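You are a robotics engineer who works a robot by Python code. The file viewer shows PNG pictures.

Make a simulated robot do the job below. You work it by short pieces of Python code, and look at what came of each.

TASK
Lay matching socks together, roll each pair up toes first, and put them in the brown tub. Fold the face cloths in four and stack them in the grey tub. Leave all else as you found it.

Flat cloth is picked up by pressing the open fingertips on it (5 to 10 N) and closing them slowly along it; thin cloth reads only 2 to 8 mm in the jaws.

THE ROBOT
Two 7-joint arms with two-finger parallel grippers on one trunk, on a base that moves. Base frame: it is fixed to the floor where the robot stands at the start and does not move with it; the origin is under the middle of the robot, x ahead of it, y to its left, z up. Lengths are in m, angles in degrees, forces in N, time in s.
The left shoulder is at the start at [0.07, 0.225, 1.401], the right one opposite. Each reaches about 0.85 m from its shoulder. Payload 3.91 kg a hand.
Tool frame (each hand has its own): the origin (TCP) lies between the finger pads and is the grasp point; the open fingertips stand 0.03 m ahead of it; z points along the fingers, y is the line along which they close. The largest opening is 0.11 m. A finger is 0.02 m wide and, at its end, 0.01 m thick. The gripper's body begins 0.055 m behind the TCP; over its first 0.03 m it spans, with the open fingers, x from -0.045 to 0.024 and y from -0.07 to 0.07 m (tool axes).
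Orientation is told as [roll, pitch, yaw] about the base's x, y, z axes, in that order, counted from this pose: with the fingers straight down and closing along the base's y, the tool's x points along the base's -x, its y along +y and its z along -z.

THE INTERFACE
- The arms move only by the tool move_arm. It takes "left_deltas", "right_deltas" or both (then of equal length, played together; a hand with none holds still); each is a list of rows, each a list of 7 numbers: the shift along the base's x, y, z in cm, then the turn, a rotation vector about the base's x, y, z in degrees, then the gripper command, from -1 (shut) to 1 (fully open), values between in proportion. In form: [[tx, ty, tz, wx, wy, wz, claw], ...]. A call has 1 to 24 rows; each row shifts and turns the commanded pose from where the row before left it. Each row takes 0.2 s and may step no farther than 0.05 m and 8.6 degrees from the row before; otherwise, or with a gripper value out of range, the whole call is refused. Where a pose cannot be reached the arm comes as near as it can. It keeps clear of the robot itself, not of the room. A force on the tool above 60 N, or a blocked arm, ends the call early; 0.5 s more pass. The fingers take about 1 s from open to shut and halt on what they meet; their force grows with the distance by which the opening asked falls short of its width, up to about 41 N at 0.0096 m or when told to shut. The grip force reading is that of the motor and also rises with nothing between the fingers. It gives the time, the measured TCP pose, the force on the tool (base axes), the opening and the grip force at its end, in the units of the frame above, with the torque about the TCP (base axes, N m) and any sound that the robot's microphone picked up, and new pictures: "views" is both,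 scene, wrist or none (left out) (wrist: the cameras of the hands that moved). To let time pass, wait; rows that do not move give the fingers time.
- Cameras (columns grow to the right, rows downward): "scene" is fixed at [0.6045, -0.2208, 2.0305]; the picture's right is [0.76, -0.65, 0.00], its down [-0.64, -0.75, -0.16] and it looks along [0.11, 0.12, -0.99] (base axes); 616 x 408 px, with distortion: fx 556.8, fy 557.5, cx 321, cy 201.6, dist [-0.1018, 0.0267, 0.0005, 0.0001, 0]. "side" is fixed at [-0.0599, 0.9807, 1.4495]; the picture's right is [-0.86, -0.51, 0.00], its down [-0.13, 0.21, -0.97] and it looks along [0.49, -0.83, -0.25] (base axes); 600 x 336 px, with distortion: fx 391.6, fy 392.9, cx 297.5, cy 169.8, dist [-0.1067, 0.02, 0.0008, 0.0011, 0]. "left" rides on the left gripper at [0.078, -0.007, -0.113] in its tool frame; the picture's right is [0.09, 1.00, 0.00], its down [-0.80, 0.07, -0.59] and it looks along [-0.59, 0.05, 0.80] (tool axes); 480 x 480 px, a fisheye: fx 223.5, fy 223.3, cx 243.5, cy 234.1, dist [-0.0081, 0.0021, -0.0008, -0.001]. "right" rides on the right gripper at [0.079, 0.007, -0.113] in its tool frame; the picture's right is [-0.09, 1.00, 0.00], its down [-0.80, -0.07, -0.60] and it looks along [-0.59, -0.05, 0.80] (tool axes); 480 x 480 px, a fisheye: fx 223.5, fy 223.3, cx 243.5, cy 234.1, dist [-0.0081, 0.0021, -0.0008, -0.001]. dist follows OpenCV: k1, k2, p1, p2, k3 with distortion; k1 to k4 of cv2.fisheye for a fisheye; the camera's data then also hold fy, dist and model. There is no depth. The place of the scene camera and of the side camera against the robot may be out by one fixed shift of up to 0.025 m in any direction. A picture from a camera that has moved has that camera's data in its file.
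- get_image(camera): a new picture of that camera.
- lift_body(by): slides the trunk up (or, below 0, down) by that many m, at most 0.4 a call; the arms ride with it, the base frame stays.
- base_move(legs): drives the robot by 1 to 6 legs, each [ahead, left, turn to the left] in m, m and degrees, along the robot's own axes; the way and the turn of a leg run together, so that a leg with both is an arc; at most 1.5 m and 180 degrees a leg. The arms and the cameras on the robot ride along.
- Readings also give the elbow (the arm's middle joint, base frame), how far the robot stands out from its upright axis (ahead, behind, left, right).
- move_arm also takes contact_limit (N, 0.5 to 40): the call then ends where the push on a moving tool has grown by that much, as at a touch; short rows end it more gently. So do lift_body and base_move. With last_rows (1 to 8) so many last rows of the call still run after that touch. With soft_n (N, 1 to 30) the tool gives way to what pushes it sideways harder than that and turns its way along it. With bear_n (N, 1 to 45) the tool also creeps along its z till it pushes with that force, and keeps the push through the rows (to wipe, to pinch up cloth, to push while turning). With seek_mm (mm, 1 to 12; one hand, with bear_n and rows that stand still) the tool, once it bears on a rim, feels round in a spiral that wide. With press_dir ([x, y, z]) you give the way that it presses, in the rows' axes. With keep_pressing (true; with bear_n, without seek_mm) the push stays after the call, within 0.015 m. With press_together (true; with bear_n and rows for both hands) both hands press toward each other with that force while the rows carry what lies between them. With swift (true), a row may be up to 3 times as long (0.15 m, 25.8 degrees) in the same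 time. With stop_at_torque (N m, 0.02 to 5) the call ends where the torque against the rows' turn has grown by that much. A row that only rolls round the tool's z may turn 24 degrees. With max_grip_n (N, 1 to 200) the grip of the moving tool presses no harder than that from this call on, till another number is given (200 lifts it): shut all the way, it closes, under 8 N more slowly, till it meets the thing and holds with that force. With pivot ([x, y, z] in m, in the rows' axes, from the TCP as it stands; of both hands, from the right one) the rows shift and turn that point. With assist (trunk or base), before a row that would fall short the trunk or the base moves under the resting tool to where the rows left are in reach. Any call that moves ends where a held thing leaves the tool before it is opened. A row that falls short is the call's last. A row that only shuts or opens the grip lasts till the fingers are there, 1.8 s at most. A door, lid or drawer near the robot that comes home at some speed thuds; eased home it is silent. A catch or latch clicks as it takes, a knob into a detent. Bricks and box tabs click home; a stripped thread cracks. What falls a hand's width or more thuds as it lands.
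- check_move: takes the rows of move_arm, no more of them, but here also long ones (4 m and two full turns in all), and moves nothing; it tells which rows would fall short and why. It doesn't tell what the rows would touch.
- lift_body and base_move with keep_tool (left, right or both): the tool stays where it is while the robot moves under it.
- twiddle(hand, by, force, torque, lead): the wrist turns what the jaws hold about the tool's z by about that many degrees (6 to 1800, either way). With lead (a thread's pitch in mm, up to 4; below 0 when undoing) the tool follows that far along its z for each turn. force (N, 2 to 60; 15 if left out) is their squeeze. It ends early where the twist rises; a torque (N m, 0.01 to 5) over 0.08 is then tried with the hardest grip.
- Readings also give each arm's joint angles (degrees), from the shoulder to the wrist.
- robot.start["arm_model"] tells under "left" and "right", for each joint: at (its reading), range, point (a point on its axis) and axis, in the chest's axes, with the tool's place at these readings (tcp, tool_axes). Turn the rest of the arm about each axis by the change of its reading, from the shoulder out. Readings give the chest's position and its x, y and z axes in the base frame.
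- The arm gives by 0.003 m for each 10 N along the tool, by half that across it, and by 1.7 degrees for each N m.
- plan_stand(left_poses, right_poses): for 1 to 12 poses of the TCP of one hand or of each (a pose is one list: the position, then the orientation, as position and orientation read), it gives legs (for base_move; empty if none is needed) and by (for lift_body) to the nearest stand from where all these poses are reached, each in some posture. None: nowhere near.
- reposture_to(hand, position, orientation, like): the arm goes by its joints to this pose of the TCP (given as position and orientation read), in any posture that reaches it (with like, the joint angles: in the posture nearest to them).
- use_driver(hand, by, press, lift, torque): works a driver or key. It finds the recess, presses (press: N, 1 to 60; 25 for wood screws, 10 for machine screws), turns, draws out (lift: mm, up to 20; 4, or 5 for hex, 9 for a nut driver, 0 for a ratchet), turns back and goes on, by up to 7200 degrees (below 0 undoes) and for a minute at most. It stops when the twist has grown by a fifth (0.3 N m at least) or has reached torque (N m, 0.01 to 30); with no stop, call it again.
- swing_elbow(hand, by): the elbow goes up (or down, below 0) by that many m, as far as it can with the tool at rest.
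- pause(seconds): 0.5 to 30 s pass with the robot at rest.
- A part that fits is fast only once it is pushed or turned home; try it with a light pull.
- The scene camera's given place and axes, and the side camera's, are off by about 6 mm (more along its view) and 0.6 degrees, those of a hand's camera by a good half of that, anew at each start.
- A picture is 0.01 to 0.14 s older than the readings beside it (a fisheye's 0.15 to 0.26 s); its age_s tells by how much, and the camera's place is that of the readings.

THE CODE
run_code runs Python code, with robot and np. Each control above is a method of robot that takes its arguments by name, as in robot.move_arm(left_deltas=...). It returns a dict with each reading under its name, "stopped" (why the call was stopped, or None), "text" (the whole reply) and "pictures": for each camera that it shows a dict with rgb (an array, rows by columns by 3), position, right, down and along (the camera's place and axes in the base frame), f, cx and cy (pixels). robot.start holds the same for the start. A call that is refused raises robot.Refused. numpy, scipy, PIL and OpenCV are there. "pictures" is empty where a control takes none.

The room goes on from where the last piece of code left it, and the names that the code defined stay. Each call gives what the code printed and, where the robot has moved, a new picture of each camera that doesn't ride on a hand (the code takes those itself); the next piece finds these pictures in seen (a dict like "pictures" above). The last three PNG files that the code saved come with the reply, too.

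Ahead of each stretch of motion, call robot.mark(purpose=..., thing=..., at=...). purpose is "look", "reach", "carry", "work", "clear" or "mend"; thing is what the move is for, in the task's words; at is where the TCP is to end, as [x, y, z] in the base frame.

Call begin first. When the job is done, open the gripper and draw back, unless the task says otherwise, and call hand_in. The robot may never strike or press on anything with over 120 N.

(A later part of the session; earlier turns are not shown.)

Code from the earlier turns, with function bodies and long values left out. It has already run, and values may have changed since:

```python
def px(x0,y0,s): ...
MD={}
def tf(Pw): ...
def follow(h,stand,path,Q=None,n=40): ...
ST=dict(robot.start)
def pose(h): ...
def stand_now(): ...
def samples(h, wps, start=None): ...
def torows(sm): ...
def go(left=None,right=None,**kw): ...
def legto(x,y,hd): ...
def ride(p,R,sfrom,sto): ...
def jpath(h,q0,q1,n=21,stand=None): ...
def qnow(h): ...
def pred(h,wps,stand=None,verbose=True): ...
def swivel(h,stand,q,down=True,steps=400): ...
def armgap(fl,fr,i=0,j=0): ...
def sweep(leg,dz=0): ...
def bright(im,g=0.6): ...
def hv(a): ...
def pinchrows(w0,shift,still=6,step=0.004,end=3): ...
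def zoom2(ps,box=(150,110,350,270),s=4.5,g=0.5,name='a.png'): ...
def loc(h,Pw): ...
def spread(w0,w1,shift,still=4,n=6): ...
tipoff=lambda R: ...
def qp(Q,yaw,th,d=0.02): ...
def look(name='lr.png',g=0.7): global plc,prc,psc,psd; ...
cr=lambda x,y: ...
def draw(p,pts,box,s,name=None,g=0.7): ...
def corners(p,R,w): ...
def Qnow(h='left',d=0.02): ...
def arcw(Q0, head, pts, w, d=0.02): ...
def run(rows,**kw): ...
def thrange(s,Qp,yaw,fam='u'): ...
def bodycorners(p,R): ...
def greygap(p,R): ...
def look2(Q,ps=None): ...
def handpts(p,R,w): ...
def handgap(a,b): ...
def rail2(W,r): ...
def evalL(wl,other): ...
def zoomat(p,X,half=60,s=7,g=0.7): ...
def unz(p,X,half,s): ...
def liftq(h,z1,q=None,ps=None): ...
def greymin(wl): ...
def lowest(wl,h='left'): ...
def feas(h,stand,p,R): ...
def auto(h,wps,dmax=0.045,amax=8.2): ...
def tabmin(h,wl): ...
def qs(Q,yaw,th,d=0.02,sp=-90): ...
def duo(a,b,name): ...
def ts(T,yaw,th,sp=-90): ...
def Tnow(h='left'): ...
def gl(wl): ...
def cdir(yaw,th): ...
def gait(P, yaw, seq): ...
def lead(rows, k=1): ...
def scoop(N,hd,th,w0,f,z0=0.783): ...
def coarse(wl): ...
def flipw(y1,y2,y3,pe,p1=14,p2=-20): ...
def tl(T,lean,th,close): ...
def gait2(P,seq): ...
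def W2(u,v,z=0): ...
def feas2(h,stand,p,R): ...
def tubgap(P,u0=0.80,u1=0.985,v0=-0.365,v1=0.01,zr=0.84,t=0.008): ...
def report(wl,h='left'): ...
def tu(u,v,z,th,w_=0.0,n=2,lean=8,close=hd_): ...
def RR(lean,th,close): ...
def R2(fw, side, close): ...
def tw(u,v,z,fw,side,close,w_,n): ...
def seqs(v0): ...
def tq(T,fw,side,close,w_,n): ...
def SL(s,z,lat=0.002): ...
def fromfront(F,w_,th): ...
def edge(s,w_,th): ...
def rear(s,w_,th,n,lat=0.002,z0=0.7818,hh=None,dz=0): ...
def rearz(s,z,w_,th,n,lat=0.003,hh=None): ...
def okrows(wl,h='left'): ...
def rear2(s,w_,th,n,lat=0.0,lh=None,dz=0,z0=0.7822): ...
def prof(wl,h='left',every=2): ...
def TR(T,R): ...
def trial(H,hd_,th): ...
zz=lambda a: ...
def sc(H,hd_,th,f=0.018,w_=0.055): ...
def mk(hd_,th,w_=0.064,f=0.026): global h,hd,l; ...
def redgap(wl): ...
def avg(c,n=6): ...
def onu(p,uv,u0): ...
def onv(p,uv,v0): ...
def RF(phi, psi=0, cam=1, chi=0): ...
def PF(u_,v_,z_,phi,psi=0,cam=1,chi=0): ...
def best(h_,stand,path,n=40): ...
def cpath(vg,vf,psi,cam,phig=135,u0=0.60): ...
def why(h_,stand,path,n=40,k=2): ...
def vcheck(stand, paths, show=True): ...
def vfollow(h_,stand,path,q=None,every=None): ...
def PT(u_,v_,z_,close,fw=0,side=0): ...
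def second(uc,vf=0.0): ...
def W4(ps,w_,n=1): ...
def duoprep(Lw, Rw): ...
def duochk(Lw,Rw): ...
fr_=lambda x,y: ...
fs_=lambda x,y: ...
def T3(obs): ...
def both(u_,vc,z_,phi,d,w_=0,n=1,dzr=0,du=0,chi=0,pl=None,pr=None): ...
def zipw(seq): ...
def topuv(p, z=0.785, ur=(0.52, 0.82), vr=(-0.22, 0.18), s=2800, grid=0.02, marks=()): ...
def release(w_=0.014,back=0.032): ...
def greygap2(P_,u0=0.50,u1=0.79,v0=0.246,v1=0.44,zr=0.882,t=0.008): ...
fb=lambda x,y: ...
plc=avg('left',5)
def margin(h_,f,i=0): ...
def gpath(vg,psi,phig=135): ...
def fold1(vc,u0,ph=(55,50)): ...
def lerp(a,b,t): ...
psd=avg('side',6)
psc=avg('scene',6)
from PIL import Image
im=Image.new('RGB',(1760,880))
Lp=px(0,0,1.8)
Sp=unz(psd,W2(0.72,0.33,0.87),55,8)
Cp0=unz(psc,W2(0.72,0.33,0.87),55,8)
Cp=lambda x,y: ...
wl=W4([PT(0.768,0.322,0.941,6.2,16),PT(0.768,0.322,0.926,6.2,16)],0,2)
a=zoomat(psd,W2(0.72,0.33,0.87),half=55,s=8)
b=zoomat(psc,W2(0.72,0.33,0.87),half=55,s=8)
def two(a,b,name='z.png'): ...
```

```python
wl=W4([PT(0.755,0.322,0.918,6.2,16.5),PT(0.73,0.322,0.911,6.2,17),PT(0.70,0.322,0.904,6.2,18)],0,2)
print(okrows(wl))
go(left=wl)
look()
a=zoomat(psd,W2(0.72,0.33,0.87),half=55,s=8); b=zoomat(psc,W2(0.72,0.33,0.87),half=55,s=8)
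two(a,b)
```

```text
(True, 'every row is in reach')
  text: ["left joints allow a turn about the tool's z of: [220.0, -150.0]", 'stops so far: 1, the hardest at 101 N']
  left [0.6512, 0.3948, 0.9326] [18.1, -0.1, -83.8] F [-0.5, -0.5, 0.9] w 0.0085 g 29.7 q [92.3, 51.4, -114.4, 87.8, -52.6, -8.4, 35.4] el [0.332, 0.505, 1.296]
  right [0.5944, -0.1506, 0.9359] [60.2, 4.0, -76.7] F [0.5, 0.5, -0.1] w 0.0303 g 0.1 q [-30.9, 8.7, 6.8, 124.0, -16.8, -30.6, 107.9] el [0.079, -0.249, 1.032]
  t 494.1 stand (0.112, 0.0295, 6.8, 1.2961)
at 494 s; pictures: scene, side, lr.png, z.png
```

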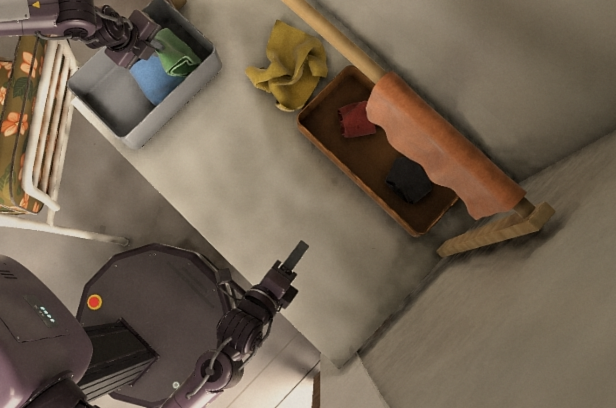

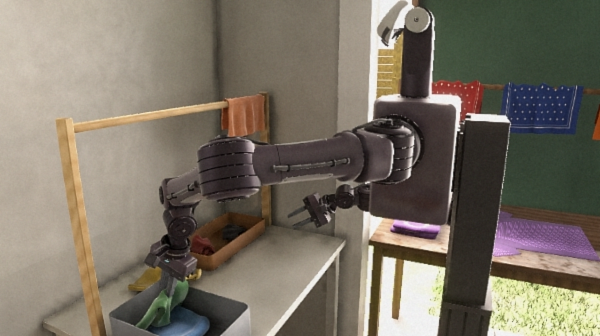

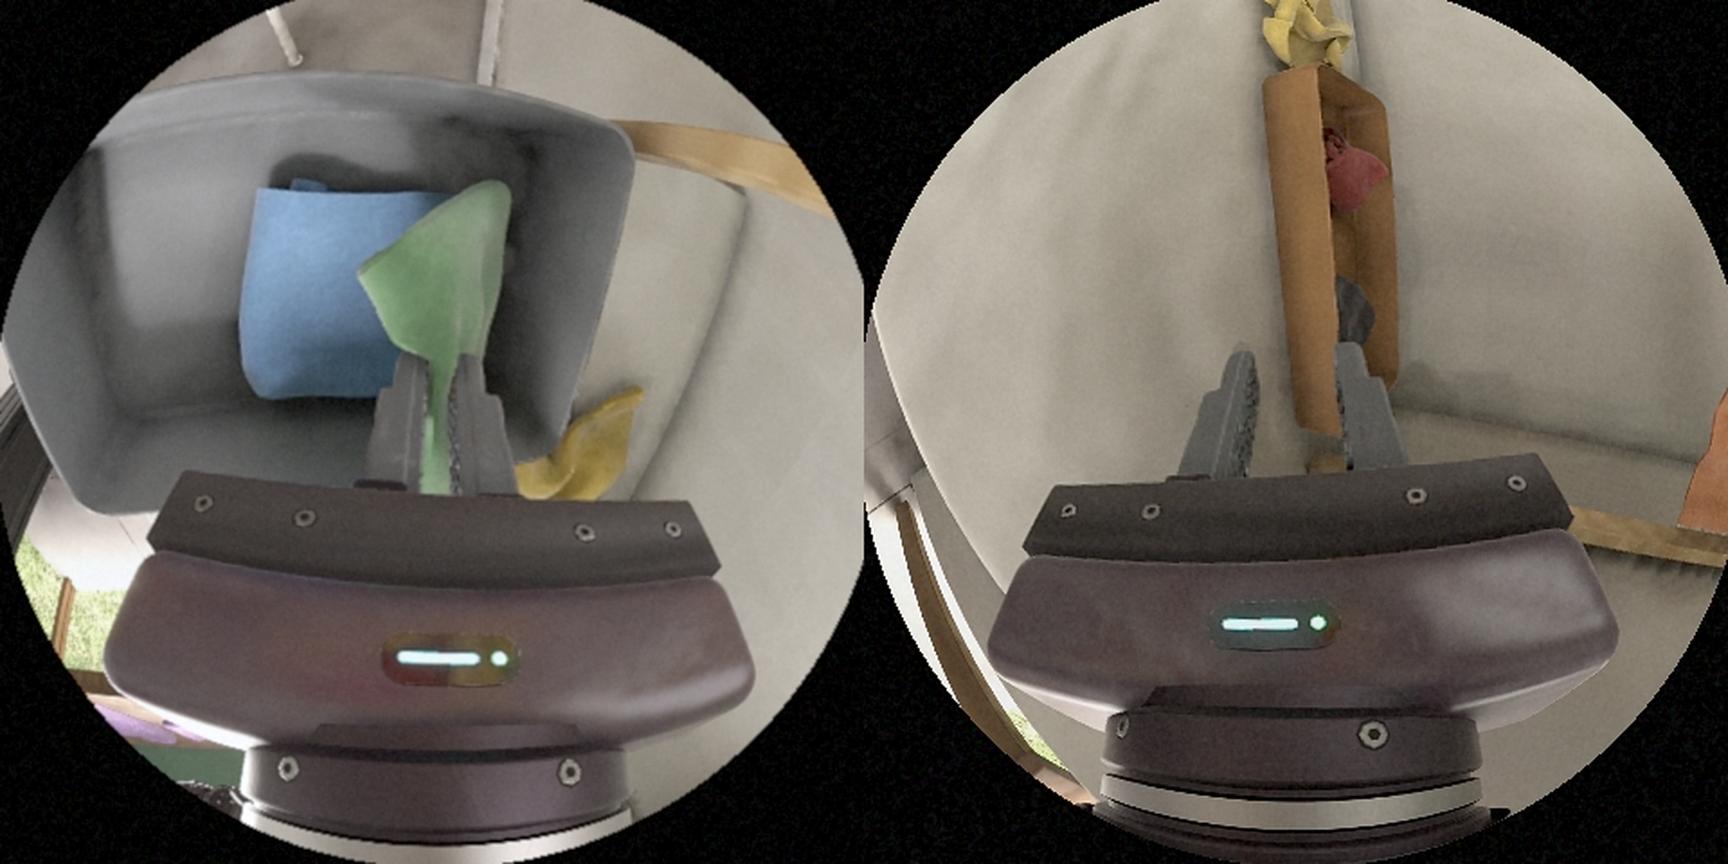

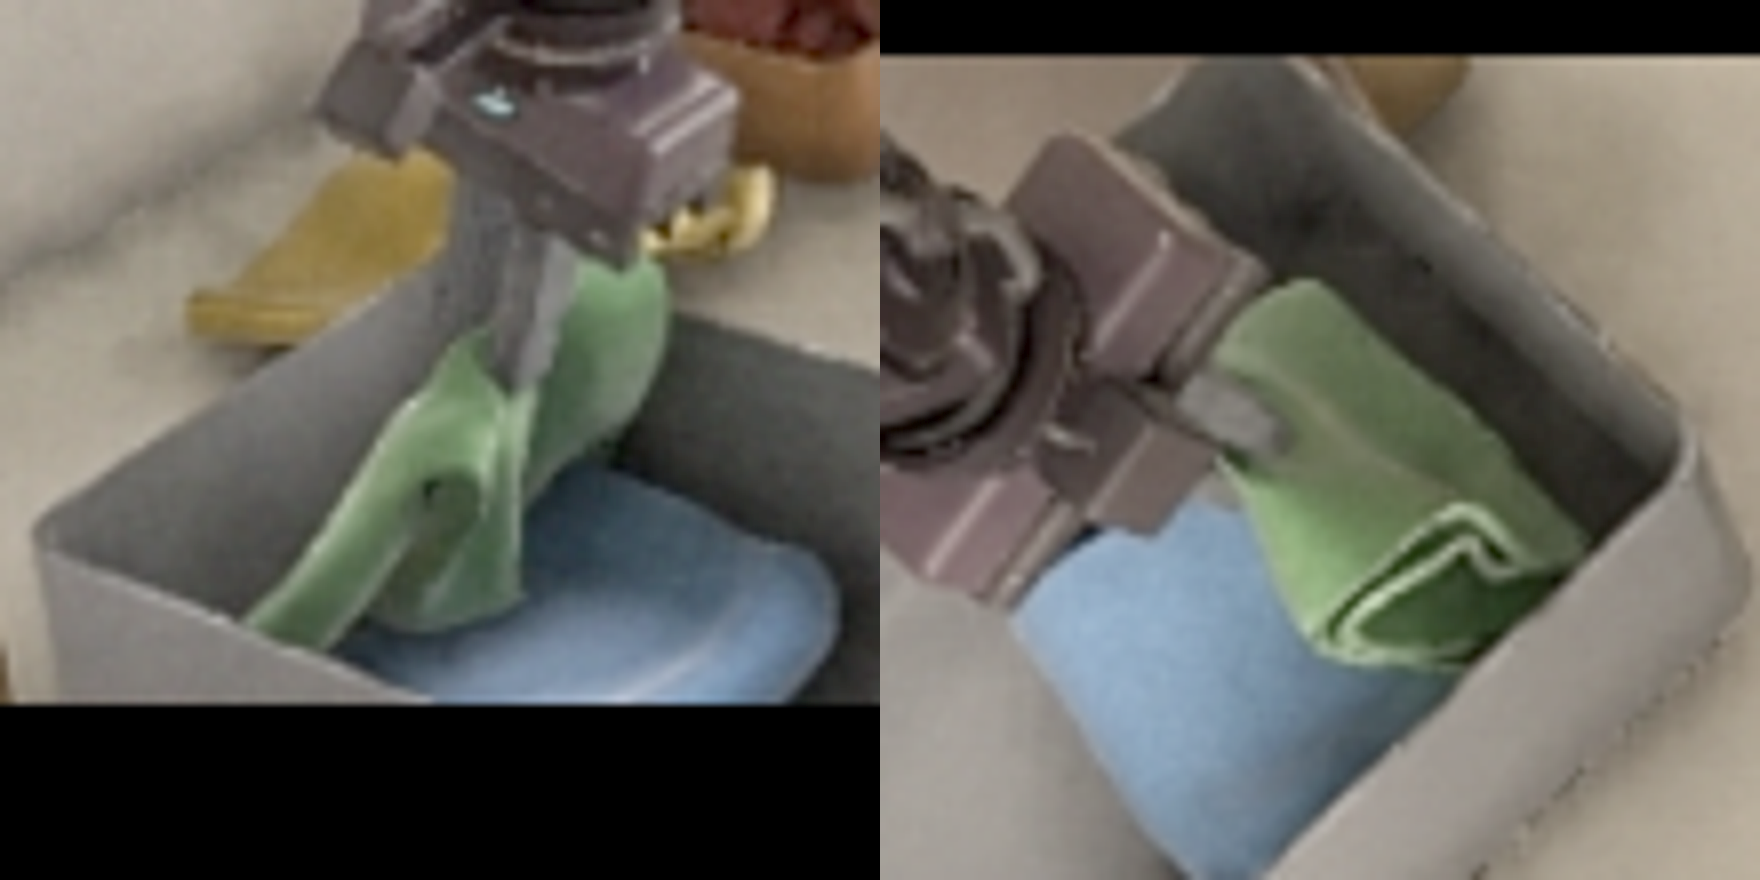

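```python
wl=W4([PT(0.674,0.322,0.889,6.2,19),PT(0.652,0.322,0.865,6.2,20),PT(0.638,0.322,0.838,6.2,21)],0,2)
ok=okrows(wl); g=min(greygap2(handpts(*s)) for s in samples('left',wl)); print(ok,g)
if ok[0] and g>0.006: go(left=wl)
look()
a=zoomat(psd,W2(0.68,0.33,0.85),half=55,s=8); b=zoomat(psc,W2(0.68,0.33,0.85),half=55,s=8)
two(a,b)
```

```text
(True, 'every row is in reach') 0.02518816580141015
  text: ["left joints allow a turn about the tool's z of: [210.0, -150.0]", 'stops so far: 1, the hardest at 101 N']
  left [0.5891, 0.3884, 0.8658] [20.8, 0.0, -83.9] F [-0.3, -1.9, 1.4] w 0.0085 g 29.4 q [83.9, 58.4, -117.4, 97.6, -40.5, -19.6, 33.4] el [0.298, 0.525, 1.269]
  right [0.5946, -0.1506, 0.9359] [60.2, 4.0, -76.8] F [0.5, 0.3, 0.1] w 0.0303 g 0.1 q [-30.9, 8.7, 6.8, 124.0, -16.8, -30.6, 108.0] el [0.079, -0.249, 1.032]
  t 496.0 stand (0.112, 0.0295, 6.8, 1.2959)
at 496 s; pictures: scene, side, lr.png, z.png
```

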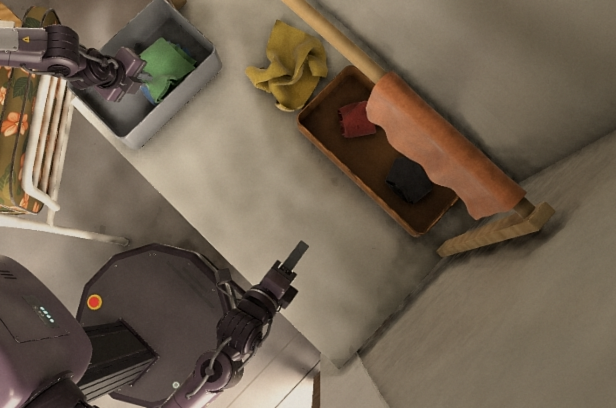

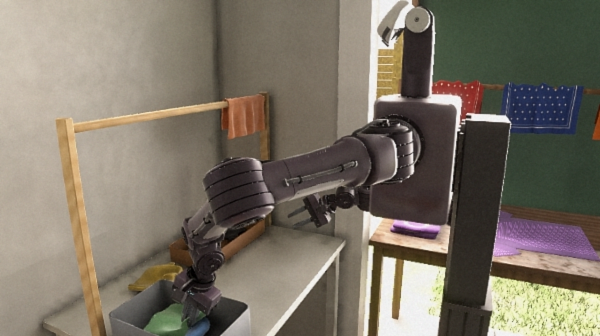

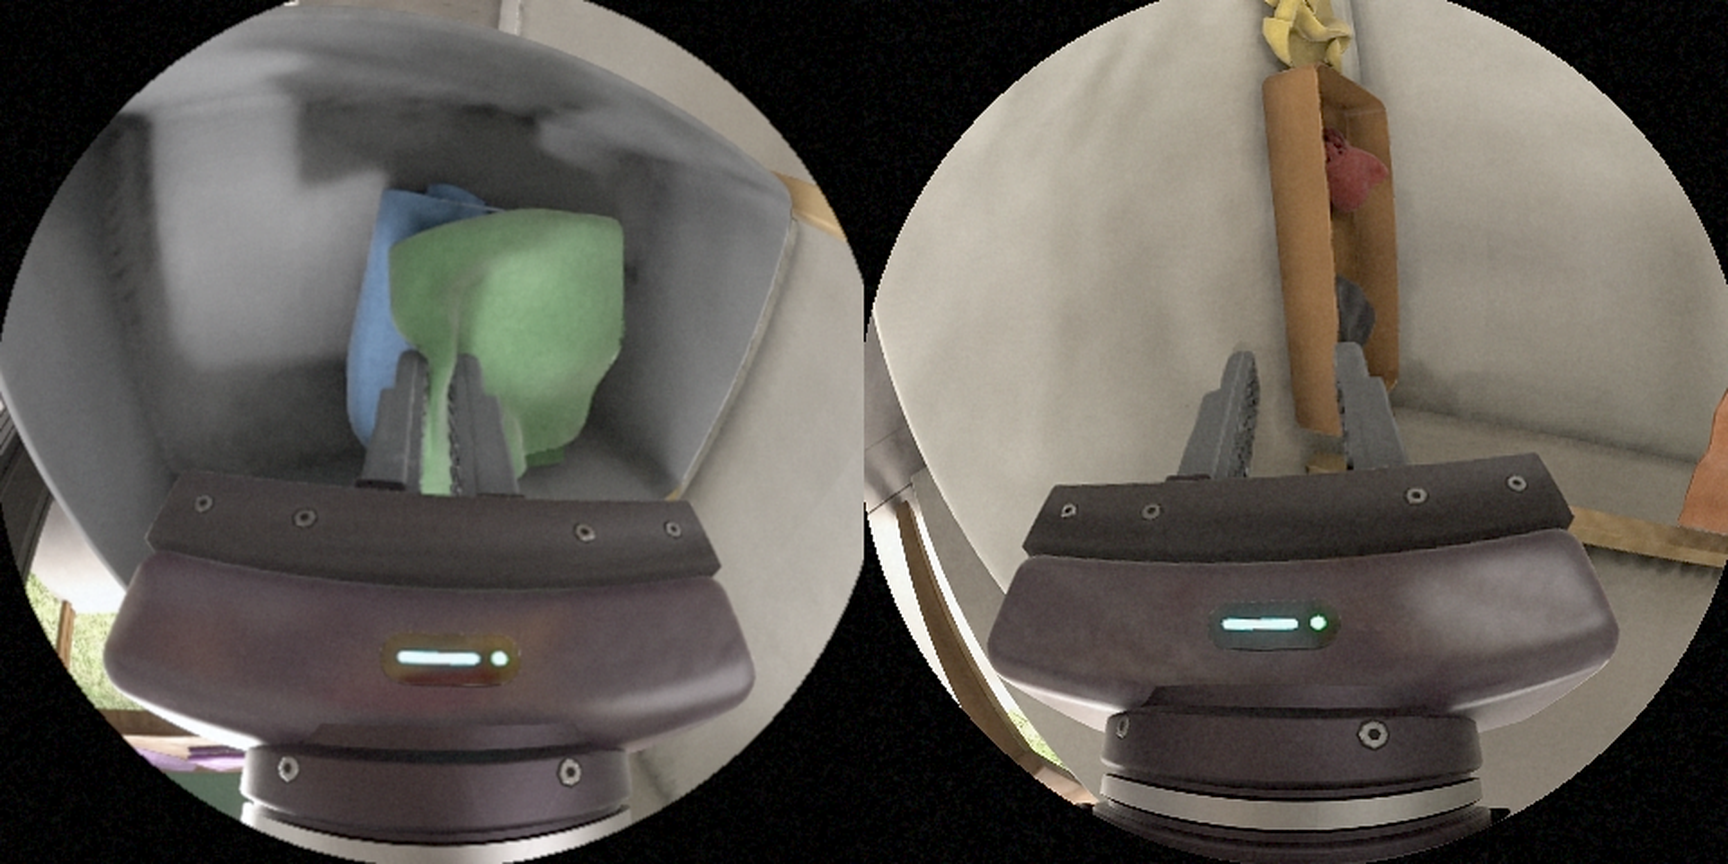

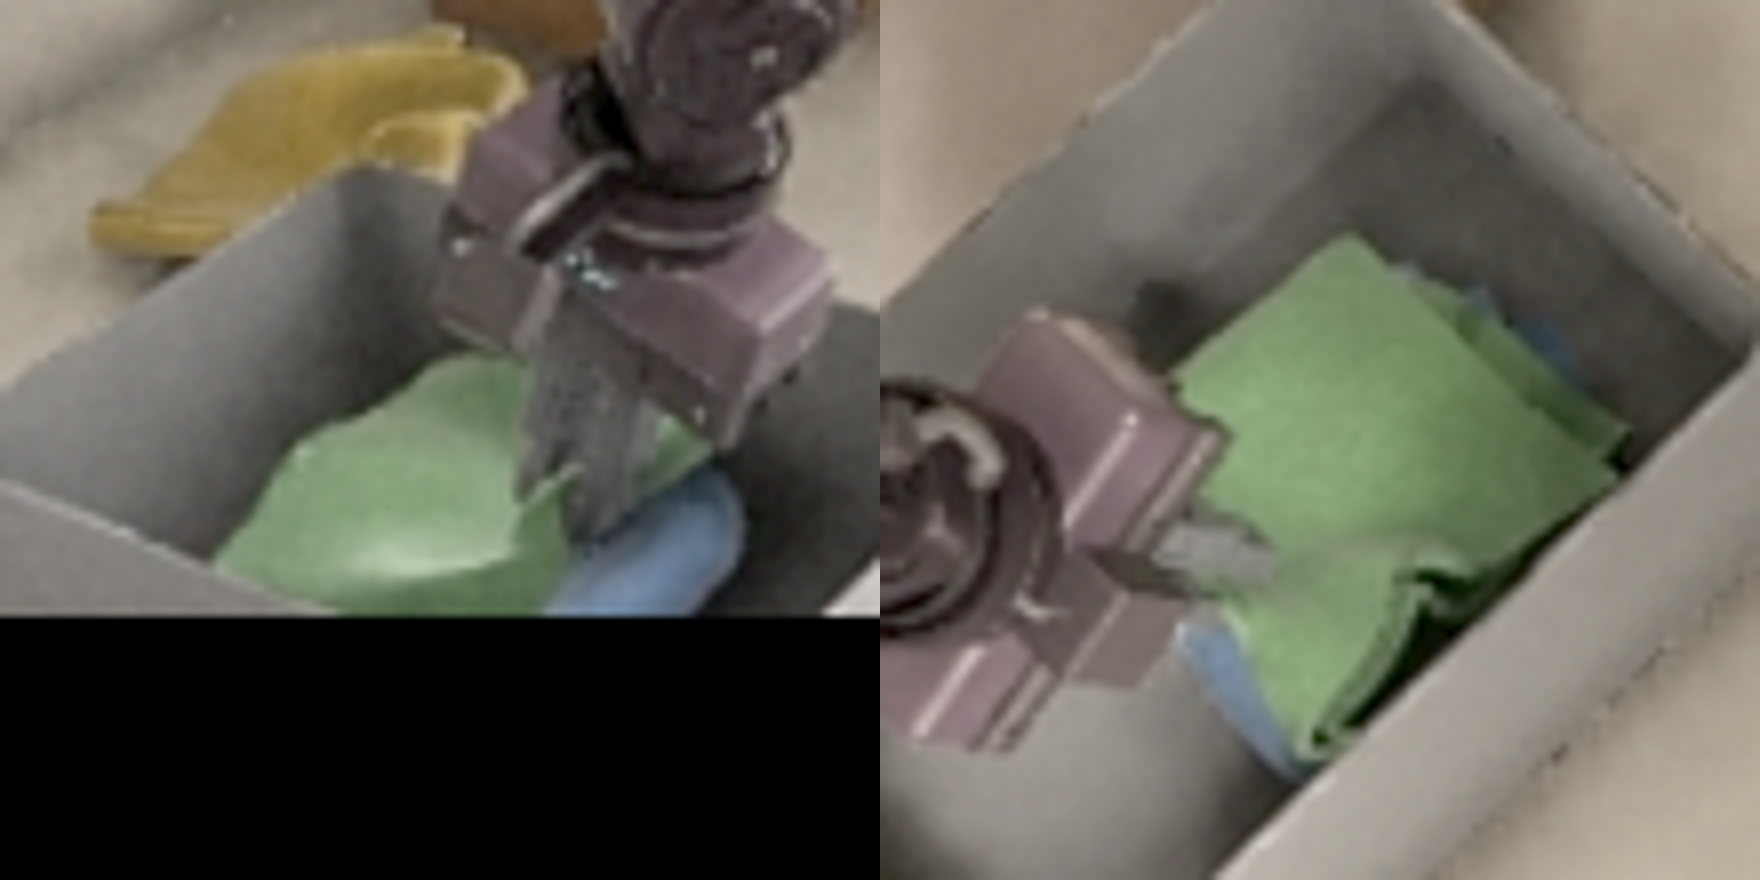

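```python
wl=[(*PT(0.631,0.322,0.831,6.2,23),0,2)]
print(min(greygap2(handpts(*s)) for s in samples('left',wl)))
go(left=wl)
robot.mark(purpose='clear',thing='green face cloth',at=list(PT(0.61,0.30,0.95,6.2,25)[0]))
p_,R_=pose('left')
wl=[(p_,R_,0.024,1),(p_,R_,0.024,1),(*PT(0.612,0.322,0.862,6.2,23),0.024,3),(*PT(0.61,0.31,0.93,6.2,25),0.03,3)]
g=min(greygap2(handpts(*s)) for s in samples('left',wl)); ok=okrows(wl); print(g,ok)
if ok[0] and g>0.006: go(left=wl)
look()
a=zoomat(psd,W2(0.68,0.33,0.85),half=55,s=8); b=zoomat(psc,W2(0.68,0.33,0.85),half=55,s=8)
two(a,b)
```

```text
0.022999999999999965
  text: ["left joints allow a turn about the tool's z of: [210.0, -150.0]", 'stops so far: 1, the hardest at 101 N']
  left [0.5804, 0.387, 0.8591] [23.1, -0.1, -83.6] F [-0.5, -1.0, 1.6] w 0.0085 g 29.1 q [82.4, 60.2, -118.2, 99.9, -36.3, -22.8, 32.2] el [0.289, 0.529, 1.265]
  right [0.5945, -0.1506, 0.9359] [60.2, 4.0, -76.8] F [0.7, 0.0, 0.1] w 0.0303 g 0.1 q [-30.9, 8.7, 6.8, 124.0, -16.8, -30.6, 108.0] el [0.079, -0.249, 1.032]
  t 496.7 stand (0.112, 0.0295, 6.8, 1.2959)
0.021336061390262964 (True, 'every row is in reach')
  text: ["left joints allow a turn about the tool's z of: [220.0, -130.0]", 'stops so far: 1, the hardest at 101 N']
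  left [0.5603, 0.3728, 0.9577] [24.9, 0.0, -84.1] F [-0.5, -1.9, 1.3] w 0.0286 g 0.1 q [93.8, 69.4, -113.8, 115.7, -51.8, -24.2, 38.9] el [0.248, 0.547, 1.296]
  right [0.5946, -0.1507, 0.9358] [60.2, 4.0, -76.8] F [0.8, 0.1, 0.2] w 0.0303 g 0.0 q [-30.8, 8.7, 6.9, 124.0, -16.9, -30.8, 108.0] el [0.079, -0.249, 1.0311]
  t 499.3 stand (0.112, 0.0295, 6.8, 1.2951)
at 499 s; pictures: scene, side, lr.png, z.png
```

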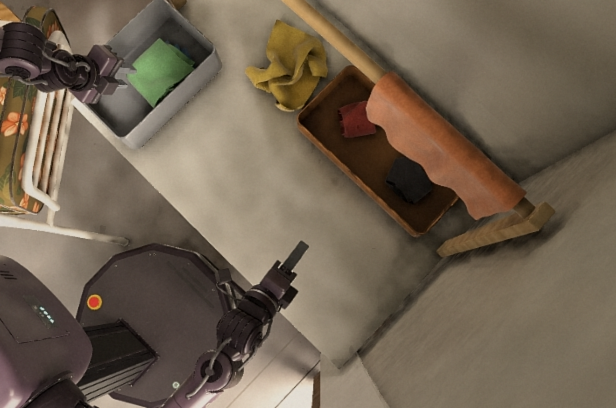

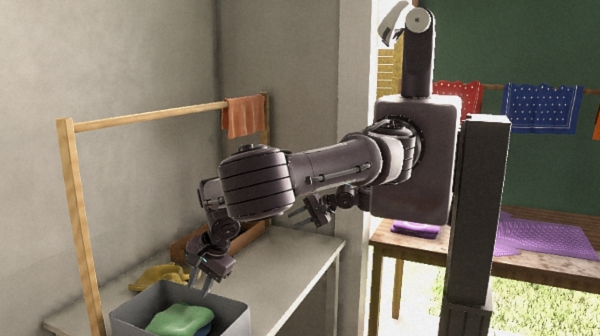

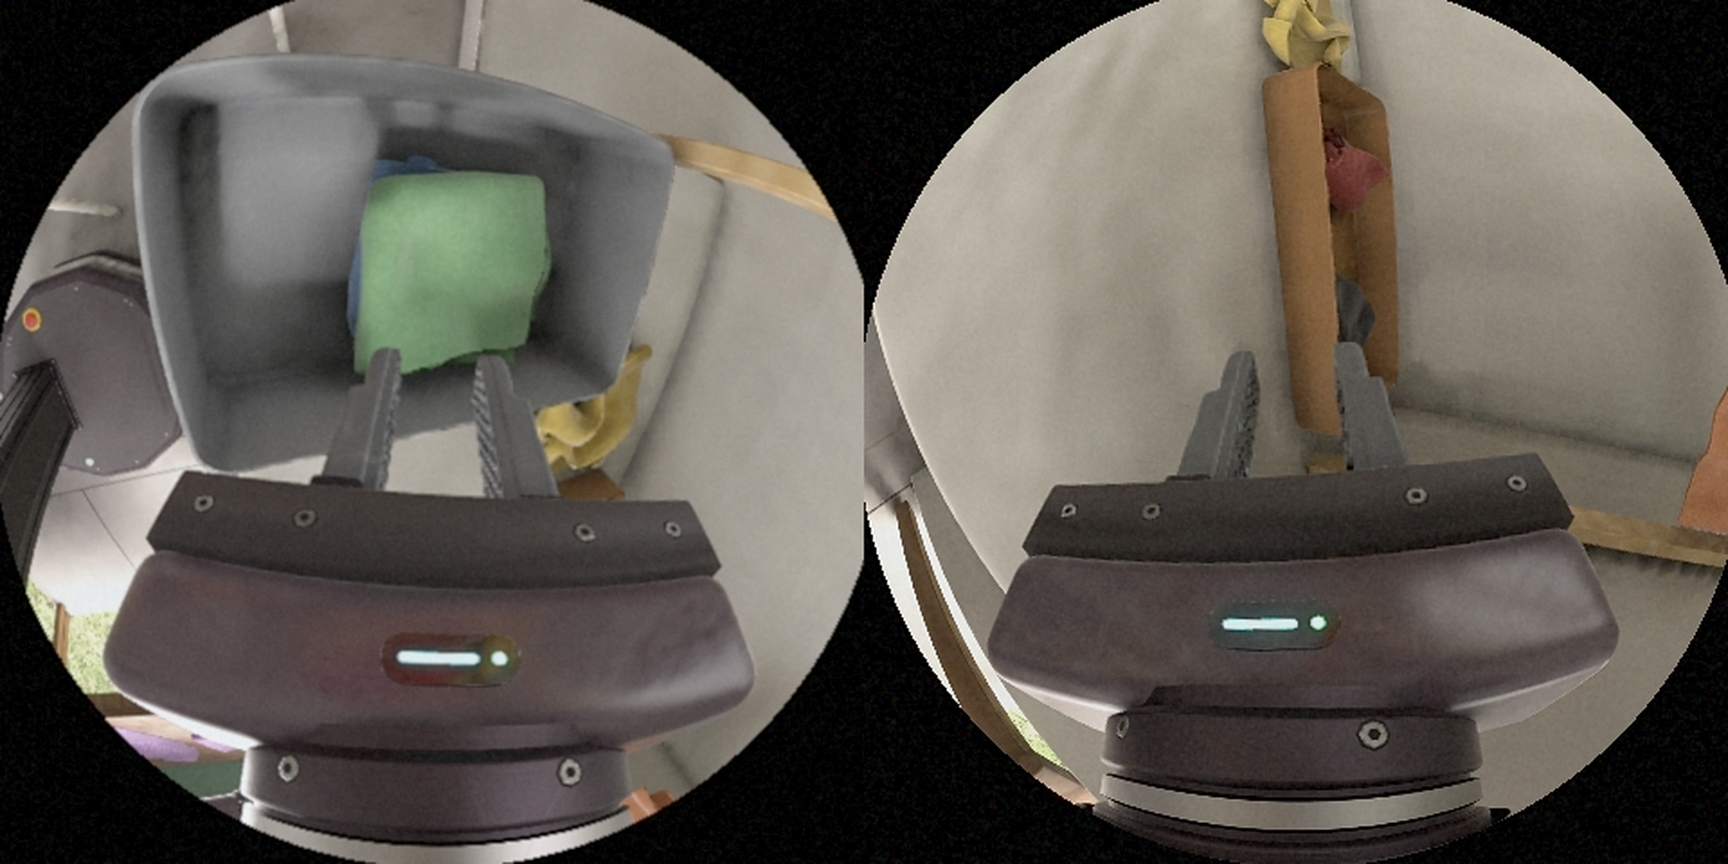

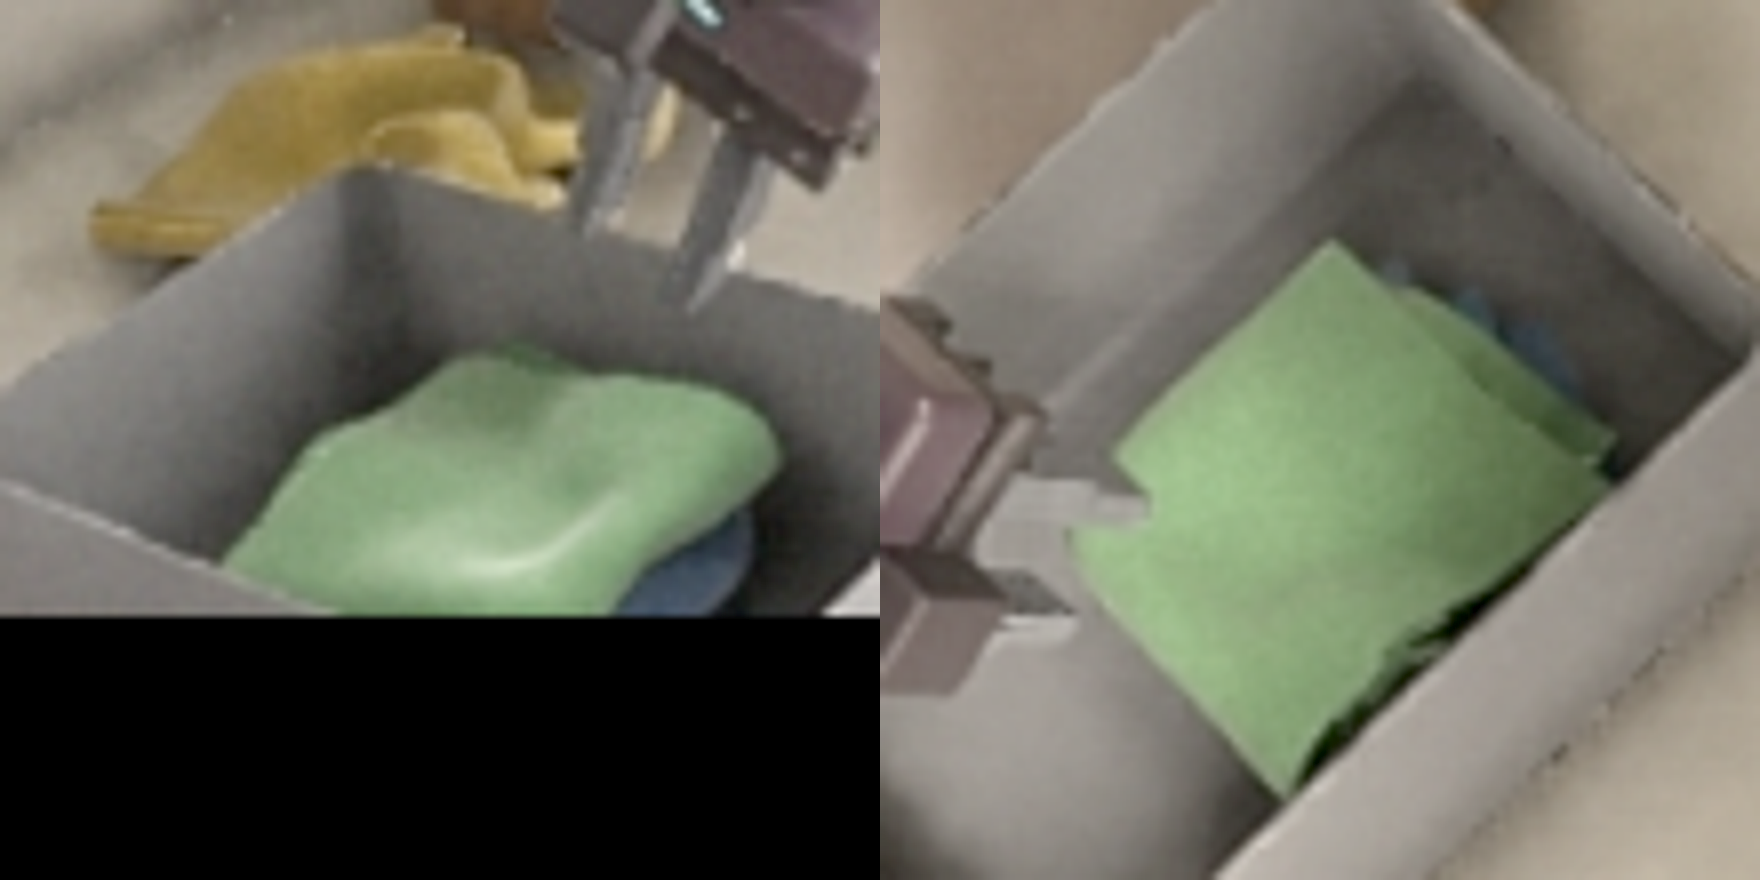

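```python
print(np.degrees(MD['left']['lim']).round().T, np.degrees(MD['right']['lim']).round().T)
for k in ['trunk travel','stands out']:
    print([ (kk,ST[kk]) for kk in ST if k in kk])
psc=avg('scene'); psd=avg('side')
a=zoomat(psd,W2(0.82,-0.27,1.28),half=40,s=11); b=zoomat(psc,W2(0.82,-0.27,1.28),half=110,s=4)
two(a,b)
```

```text
[[ -66.  -23. -147.    2.  -84. -115. -172.]
 [ 170.  147.  147.  144.   84.  115.  172.]] [[ -66.  -23. -147.    2.  -84. -115. -172.]
 [ 170.  147.  147.  144.   84.  115.  172.]]
[('trunk travel left (down, up)', [-0.791, 0.149])]
[('stands out', [0.52, 0.26, 0.57, 0.33])]
at 499 s; pictures: z.png
```

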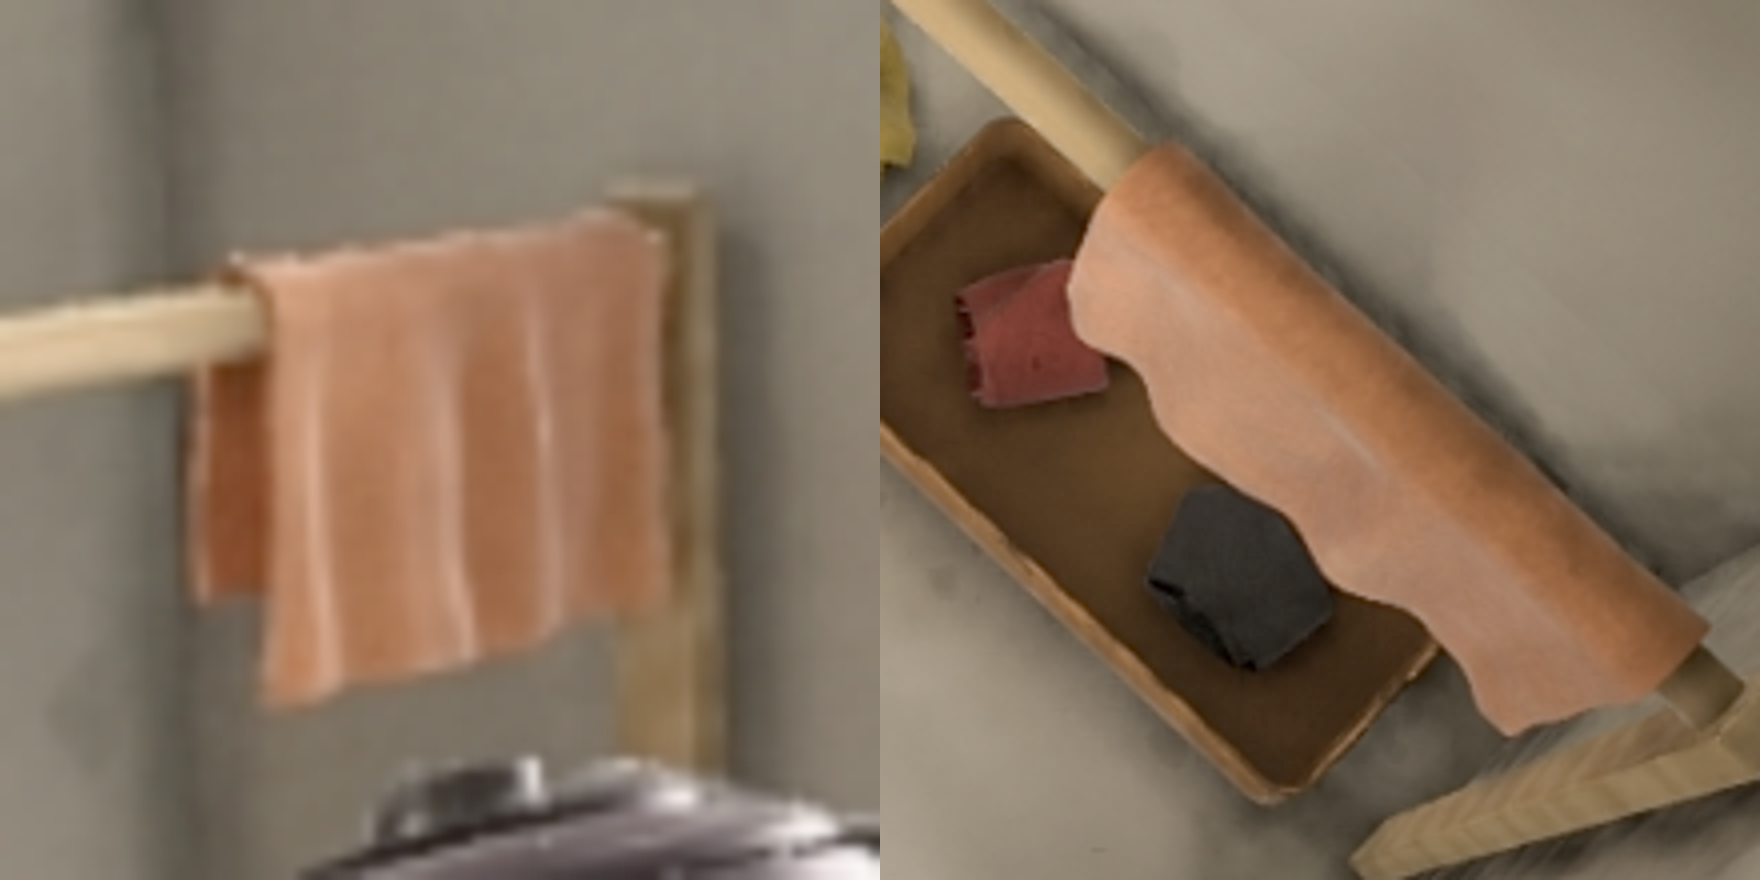

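```python
import time, itertools
def opaths(pl,pr,ph=135,vL=-0.179,vR=-0.372):
    L=[PF(0.765,vL-0.047*np.tan(np.radians(pl))*1.4,1.16,ph,pl),PF(0.822,vL,1.233,ph,pl),PF(0.788,vL+0.003,1.218,ph-11,pl),PF(0.74,vL+0.015,1.19,103,pl),PF(0.695,vL+0.04,1.165,86,pl)]
    R=[PF(0.762,vR-0.047*np.tan(np.radians(pr))*1.4,1.16,ph,pr),PF(0.812,vR,1.233,ph,pr),PF(0.788,vR-0.002,1.218,ph-11,pr),PF(0.74,vR+0.006,1.19,103,pr),PF(0.695,vR+0.028,1.165,86,pr)]
    return L,R
def mg(h_,f):
    lim=MD[h_]['lim']; m=np.degrees(np.minimum(f['Q'][:,0]-lim[:,0],lim[:,1]-f['Q'][:,0])); return m.min()
t0=time.time(); res=[]
s0=stand_now()
for x,y,hd in [(0.112,0.0295,6.8),(0.112,0.0295,-5),(0.112,0.0295,-15),(0.112,0.0295,-22),(0.15,0.02,-8),(0.15,0.02,-15),(0.15,0.02,-22),(0.19,0.02,-15),(0.19,0.02,-22),(0.19,0.02,-30),(0.15,-0.03,-10),(0.15,-0.03,-18)]:
    S=(x,y,hd,1.295)
    out=[]
    for pr in(-20,-10,0,10):
        L,R=opaths(-15,pr)
        p0=ride(*pose('right'),s0,S)
        f=follow('right',S,[p0,PF(0.66,-0.30,1.05,95,pr)]+R,Q=qnow('right'))
        out.append('%d: e%.3f m%2.0f w%.2f c%.2f'%(pr,f['err'][0],mg('right',f),f['rc']['wall'][0],f['rc']['chest'][0]))
    print(S,' | '.join(out))
print(time.time()-t0)
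```

```text
(0.112, 0.0295, 6.8, 1.295) -20: e0.000 m16 w0.06 c0.02 | -10: e0.000 m16 w0.04 c0.04 | 0: e0.000 m19 w0.02 c0.06 | 10: e0.000 m20 w-0.03 c0.07
(0.112, 0.0295, -5, 1.295) -20: e0.000 m15 w0.06 c0.01 | -10: e0.000 m20 w0.04 c0.03 | 0: e0.000 m20 w0.02 c0.06 | 10: e0.000 m20 w-0.03 c0.07
(0.112, 0.0295, -15, 1.295) -20: e0.000 m 9 w0.03 c-0.01 | -10: e0.000 m15 w0.03 c0.01 | 0: e0.000 m20 w0.02 c0.04 | 10: e0.000 m20 w-0.03 c0.06
(0.112, 0.0295, -22, 1.295) -20: e0.000 m 3 w0.02 c-0.03 | -10: e0.000 m 9 w0.02 c0.00 | 0: e0.000 m15 w0.01 c0.02 | 10: e0.000 m12 w-0.03 c0.05
(0.15, 0.02, -8, 1.295) -20: e0.000 m13 w0.06 c-0.00 | -10: e0.000 m19 w0.04 c0.03 | 0: e0.000 m20 w0.02 c0.05 | 10: e0.000 m20 w-0.03 c0.07
(0.15, 0.02, -15, 1.295) -20: e0.000 m 9 w0.02 c-0.02 | -10: e0.000 m15 w0.02 c0.01 | 0: e0.000 m20 w0.02 c0.04 | 10: e0.000 m20 w-0.03 c0.06
(0.15, 0.02, -22, 1.295) -20: e0.000 m 3 w-0.01 c-0.03 | -10: e0.000 m10 w-0.01 c-0.00 | 0: e0.000 m16 w-0.01 c0.02 | 10: e0.000 m20 w-0.04 c0.05
(0.19, 0.02, -15, 1.295) -20: e0.000 m 9 w0.01 c-0.02 | -10: e0.000 m16 w0.01 c0.01 | 0: e0.000 m19 w0.01 c0.04 | 10: e0.000 m20 w-0.03 c0.06
(0.19, 0.02, -22, 1.295) -20: e0.000 m 5 w-0.02 c-0.03 | -10: e0.000 m11 w-0.02 c-0.00 | 0: e0.000 m17 w-0.02 c0.02 | 10: e0.000 m20 w-0.04 c0.05
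(0.19, 0.02, -30, 1.295) -20: e0.000 m 2 w-0.04 c-0.04 | -10: e0.000 m 5 w-0.04 c-0.02 | 0: e0.000 m11 w-0.04 c0.01 | 10: e0.000 m16 w-0.04 c0.03
(0.15, -0.03, -10, 1.295) -20: e0.000 m 8 w-0.00 c-0.02 | -10: e0.000 m15 w-0.00 c0.01 | 0: e0.000 m20 w-0.00 c0.03 | 10: e0.000 m20 w-0.04 c0.06
(0.15, -0.03, -18, 1.295) -20: e0.000 m 2 w-0.05 c-0.04 | -10: e0.000 m 9 w-0.05 c-0.01 | 0: e0.000 m15 w-0.05 c0.02 | 10: e0.000 m20 w-0.05 c0.04
3.028714179992676
at 499 s; pictures: none, as the robot has not moved
```

```python
t0=time.time()
for x,y,hd in [(0.112,0.0295,6.8),(0.112,0.0295,-3),(0.112,0.0295,-10),(0.112,0.0295,-15),(0.15,0.02,0),(0.15,0.02,-8),(0.19,0.02,0),(0.19,0.02,-8),(0.112,-0.02,6.8)]:
    S=(x,y,hd,1.295)
    out=[]
    for pl in(-45,-35,-25,-15):
        L,R=opaths(pl,-15)
        p0=ride(*pose('left'),s0,S)
        f=follow('left',S,[p0,PF(0.64,0.1,1.04,70,pl*0.6)]+L,Q=qnow('left'))
        gap=min(handgap((*a,0.05),(*b,0.05)) for a,b in zip(L,R))
        out.append('%d: e%.3f m%s c%.2f g%.3f'%(pl,f['err'][0],margin('left',f),f['rc']['chest'][0],gap))
    print(S,' | '.join(out))
print(time.time()-t0)
```

```text
(0.112, 0.0295, 6.8, 1.295) -45: e0.000 m15(j2) c0.08 g0.092 | -35: e0.000 m6(j2) c0.06 g0.075 | -25: e0.007 m2(j2) c0.04 g0.059 | -15: e0.025 m2(j2) c0.05 g0.042
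(0.112, 0.0295, -3, 1.295) -45: e0.000 m11(j4) c0.13 g0.092 | -35: e0.000 m7(j5) c0.11 g0.075 | -25: e0.000 m2(j5) c0.09 g0.059 | -15: e0.003 m2(j5) c0.04 g0.042
(0.112, 0.0295, -10, 1.295) -45: e0.000 m8(j4) c0.15 g0.092 | -35: e0.000 m3(j5) c0.13 g0.075 | -25: e0.000 m2(j5) c0.11 g0.059 | -15: e0.004 m2(j5) c0.07 g0.042
(0.112, 0.0295, -15, 1.295) -45: e0.000 m5(j4) c0.15 g0.092 | -35: e0.000 m2(j5) c0.13 g0.075 | -25: e0.000 m2(j5) c0.10 g0.059 | -15: e0.006 m2(j5) c0.07 g0.042
(0.15, 0.02, 0, 1.295) -45: e0.000 m8(j4) c0.13 g0.092 | -35: e0.000 m6(j5) c0.11 g0.075 | -25: e0.000 m2(j5) c0.08 g0.059 | -15: e0.005 m2(j5) c0.04 g0.042
(0.15, 0.02, -8, 1.295) -45: e0.000 m4(j4) c0.13 g0.092 | -35: e0.000 m2(j5) c0.10 g0.075 | -25: e0.000 m2(j5) c0.07 g0.059 | -15: e0.008 m2(j5) c0.04 g0.042
(0.19, 0.02, 0, 1.295) -45: e0.000 m2(j4) c0.10 g0.092 | -35: e0.000 m2(j4) c0.07 g0.075 | -25: e0.000 m2(j5) c0.04 g0.059 | -15: e0.004 m2(j5) c0.01 g0.042
(0.19, 0.02, -8, 1.295) -45: e0.012 m2(j4) c0.10 g0.092 | -35: e0.070 m2(j4) c0.07 g0.075 | -25: e0.015 m2(j4) c0.03 g0.059 | -15: e0.016 m2(j4) c-0.00 g0.042
(0.112, -0.02, 6.8, 1.295) -45: e0.000 m16(j4) c0.10 g0.092 | -35: e0.000 m12(j5) c0.09 g0.075 | -25: e0.000 m5(j5) c0.06 g0.059 | -15: e0.002 m2(j2) c0.01 g0.042
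2.759035587310791
at 499 s; pictures: none, as the robot has not moved
```

```python
S=stand_now()
def fold_o(vc,pl,pr,phf=48,d=0.1025):
    seq=[(0.67,vc-0.04,1.105,70),(0.61,vc,1.045,55),(0.608,vc,1.02,54),(0.655,vc,0.985,53),(0.71,vc,0.94,52),(0.745,vc,0.905,50),(0.72,vc,0.895,50),(0.685,vc,0.862,50),(0.656,vc,0.822,phf),(0.64,vc,0.802,phf)]
    P=[both(u_,v_,z_,ph,d,pl=pl,pr=pr) for u_,v_,z_,ph in seq]
    return [a[:2] for a,b in P],[b[:2] for a,b in P]
for vc in(-0.10,-0.15,-0.2):
  for pl,pr in((-35,-12),(-25,-5),(-20,0)):
    L,R=opaths(-40,-14); FL,FR=fold_o(vc,pl,pr)
    fl=follow('left',S,[pose('left'),PF(0.64,0.1,1.04,70,-25)]+L+FL,Q=qnow('left'))
    fr_=follow('right',S,[pose('right'),PF(0.66,-0.30,1.05,95,-10)]+R+FR,Q=qnow('right'))
    print(vc,pl,pr,'L e%.3f m%s c%.2f'%(fl['err'][0],margin('left',fl),fl['rc']['chest'][0]),np.degrees(fl['Q'][-1,0]).round().astype(int).tolist(),'low %.3f'%handpts(*FL[-1],0.014)[:,2].min(),'| R e%.3f m%s c%.2f w%.2f'%(fr_['err'][0],margin('right',fr_),fr_['rc']['chest'][0],fr_['rc']['wall'][0]),np.degrees(fr_['Q'][-1,0]).round().astype(int).tolist(),'low %.3f'%handpts(*FR[-1],0.014)[:,2].min(),'gap %.3f'%min(handgap((*a,0.01),(*b,0.01)) for a,b in zip(FL,FR)))
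a,b=both(0.64,-0.012,0.802,53,0.1025); print('before: low',handpts(*a[:2],0.014)[:,2].min(),handpts(*b[:2],0.014)[:,2].min())
```

```text
-0.1 -35 -12 L e0.000 m11(j2) c0.07 [52, 33, -107, 87, 13, -18, 4] low 0.784 | R e0.000 m8(j5) c0.01 w0.05 [-14, -1, -12, 98, 29, -35, 78] low 0.786 gap 0.093
-0.1 -25 -5 L e0.000 m11(j2) c0.07 [47, 31, -101, 90, 11, -33, -1] low 0.785 | R e0.000 m6(j4) c0.04 w0.05 [-16, 5, -9, 101, 14, -37, 90] low 0.787 gap 0.093
-0.1 -20 0 L e0.000 m11(j2) c0.07 [41, 30, -94, 90, 11, -39, -7] low 0.786 | R e0.000 m5(j4) c0.04 w0.05 [-16, 13, -10, 101, 4, -37, 104] low 0.788 gap 0.099
-0.15 -35 -12 L e0.000 m11(j2) c0.07 [50, 26, -104, 83, 12, -22, 3] low 0.784 | R e0.000 m7(j4) c0.04 w0.05 [-15, 6, -8, 100, 21, -37, 87] low 0.786 gap 0.093
-0.15 -25 -5 L e0.000 m11(j2) c0.07 [44, 24, -96, 85, 10, -36, -4] low 0.785 | R e0.000 m5(j4) c0.04 w0.05 [-16, 17, -8, 101, 6, -37, 105] low 0.787 gap 0.093
-0.15 -20 0 L e0.000 m11(j2) c0.07 [39, 22, -91, 85, 12, -42, -11] low 0.786 | R e0.000 m7(j4) c0.04 w0.05 [-17, 17, -3, 101, -5, -35, 110] low 0.788 gap 0.099
-0.2 -35 -12 L e0.000 m11(j2) c0.07 [47, 19, -101, 78, 10, -24, 2] low 0.784 | R e0.000 m7(j4) c0.04 w0.05 [-16, 17, -6, 99, 12, -38, 101] low 0.786 gap 0.093
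-0.2 -25 -5 L e0.000 m11(j2) c0.07 [42, 15, -94, 79, 10, -38, -6] low 0.785 | R e0.000 m8(j4) c0.04 w0.04 [-17, 19, 0, 100, -3, -35, 109] low 0.787 gap 0.093
-0.2 -20 0 L e0.000 m11(j2) c0.07 [39, 13, -91, 78, 12, -44, -11] low 0.786 | R e0.000 m10(j4) c0.04 w0.02 [-17, 17, 6, 99, -15, -32, 111] low 0.788 gap 0.099
before: low 0.7865109596619212 0.7852683134128958
at 499 s; pictures: none, as the robot has not moved
```

```python
Lo,Ro=opaths(-40,-14)
Lw,Rw=duoprep([(*PF(0.62,0.24,0.98,42,-12),0.035,1),(*PF(0.65,0.08,1.04,75,-27),0.045,1),(*PF(0.72,-0.06,1.11,115,-38),0.05,1),(*Lo[0],0.05,2)],
              [(*PF(0.62,-0.24,0.96,70,2),0.035,1),(*PF(0.66,-0.29,1.04,92,-8),0.045,1),(*PF(0.725,-0.335,1.115,118,-13),0.05,1),(*Ro[0],0.05,2)])
print([w[3] for w in Lw]); print(duochk(Lw,Rw))
fl=pred('left',Lw,verbose=False); fr_=pred('right',Rw,verbose=False); print(margin('left',fl),margin('right',fr_))
for j in range(0,len(fr_['Q']),4): print(np.degrees(fr_['Q'][j,0]).round(),tf(fr_['W'][j,0,2]).round(2))
for j in range(0,len(fl['Q']),5): print(np.degrees(fl['Q'][j,0]).round(),tf(fl['W'][j,0,2]).round(2))
```

```text
[3, 5, 6, 3]
pred left err 0.0000 [  65.    3. -115.   51.   68.    1.  -37.] el [0.42 0.29 1.16] {'wall': 0.327, 'rail': 0.056, 'postL': 0.207, 'back': 0.301, 'grey': 0.069, 'brown': 0.192, 'chest': 0.097}
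pred right err 0.0000 [ 10.   2.  13.  83.   6.  39. 102.] el [ 0.28 -0.19  1.  ] {'wall': 0.065, 'rail': 0.068, 'postL': 0.652, 'back': 0.317, 'grey': 0.385, 'brown': 0.188, 'chest': 0.043}
 rows 17 handgap 0.124 grey 0.037 0.384 tub 0.192 0.191 low 0.919 0.897 handwall 0.065
 check: every row is in reach
True
16(j4) 20(j4)
[-31.   9.   7. 124. -17. -31. 108.] [ 0.05 -0.26  1.03]
[-30.   5.   7. 124.  -6. -20.  99.] [ 0.06 -0.24  1.03]
[-24.   2.   8. 120.   2.  -4.  95.] [ 0.08 -0.22  1.01]
[-12.   1.  10. 108.   4.  12.  97.] [ 0.15 -0.22  1.  ]
[  5.   2.  12.  90.   6.  33. 101.] [ 0.23 -0.22  1.  ]
[  93.   68. -114.  115.  -52.  -24.   39.] [0.31 0.52 1.3 ]
[  88.   74. -116.  128.  -15.  -34.   18.] [0.28 0.53 1.28]
[  80.   64. -120.  127.   20.  -37.   -6.] [0.32 0.51 1.26]
[  72.   43. -121.  112.   51.  -30.  -31.] [0.4  0.44 1.21]
[  68.   19. -118.   80.   64.  -11.  -39.] [0.45 0.33 1.18]
[  65.    3. -115.   51.   68.    1.  -37.] [0.45 0.24 1.16]
at 499 s; pictures: scene, side
```

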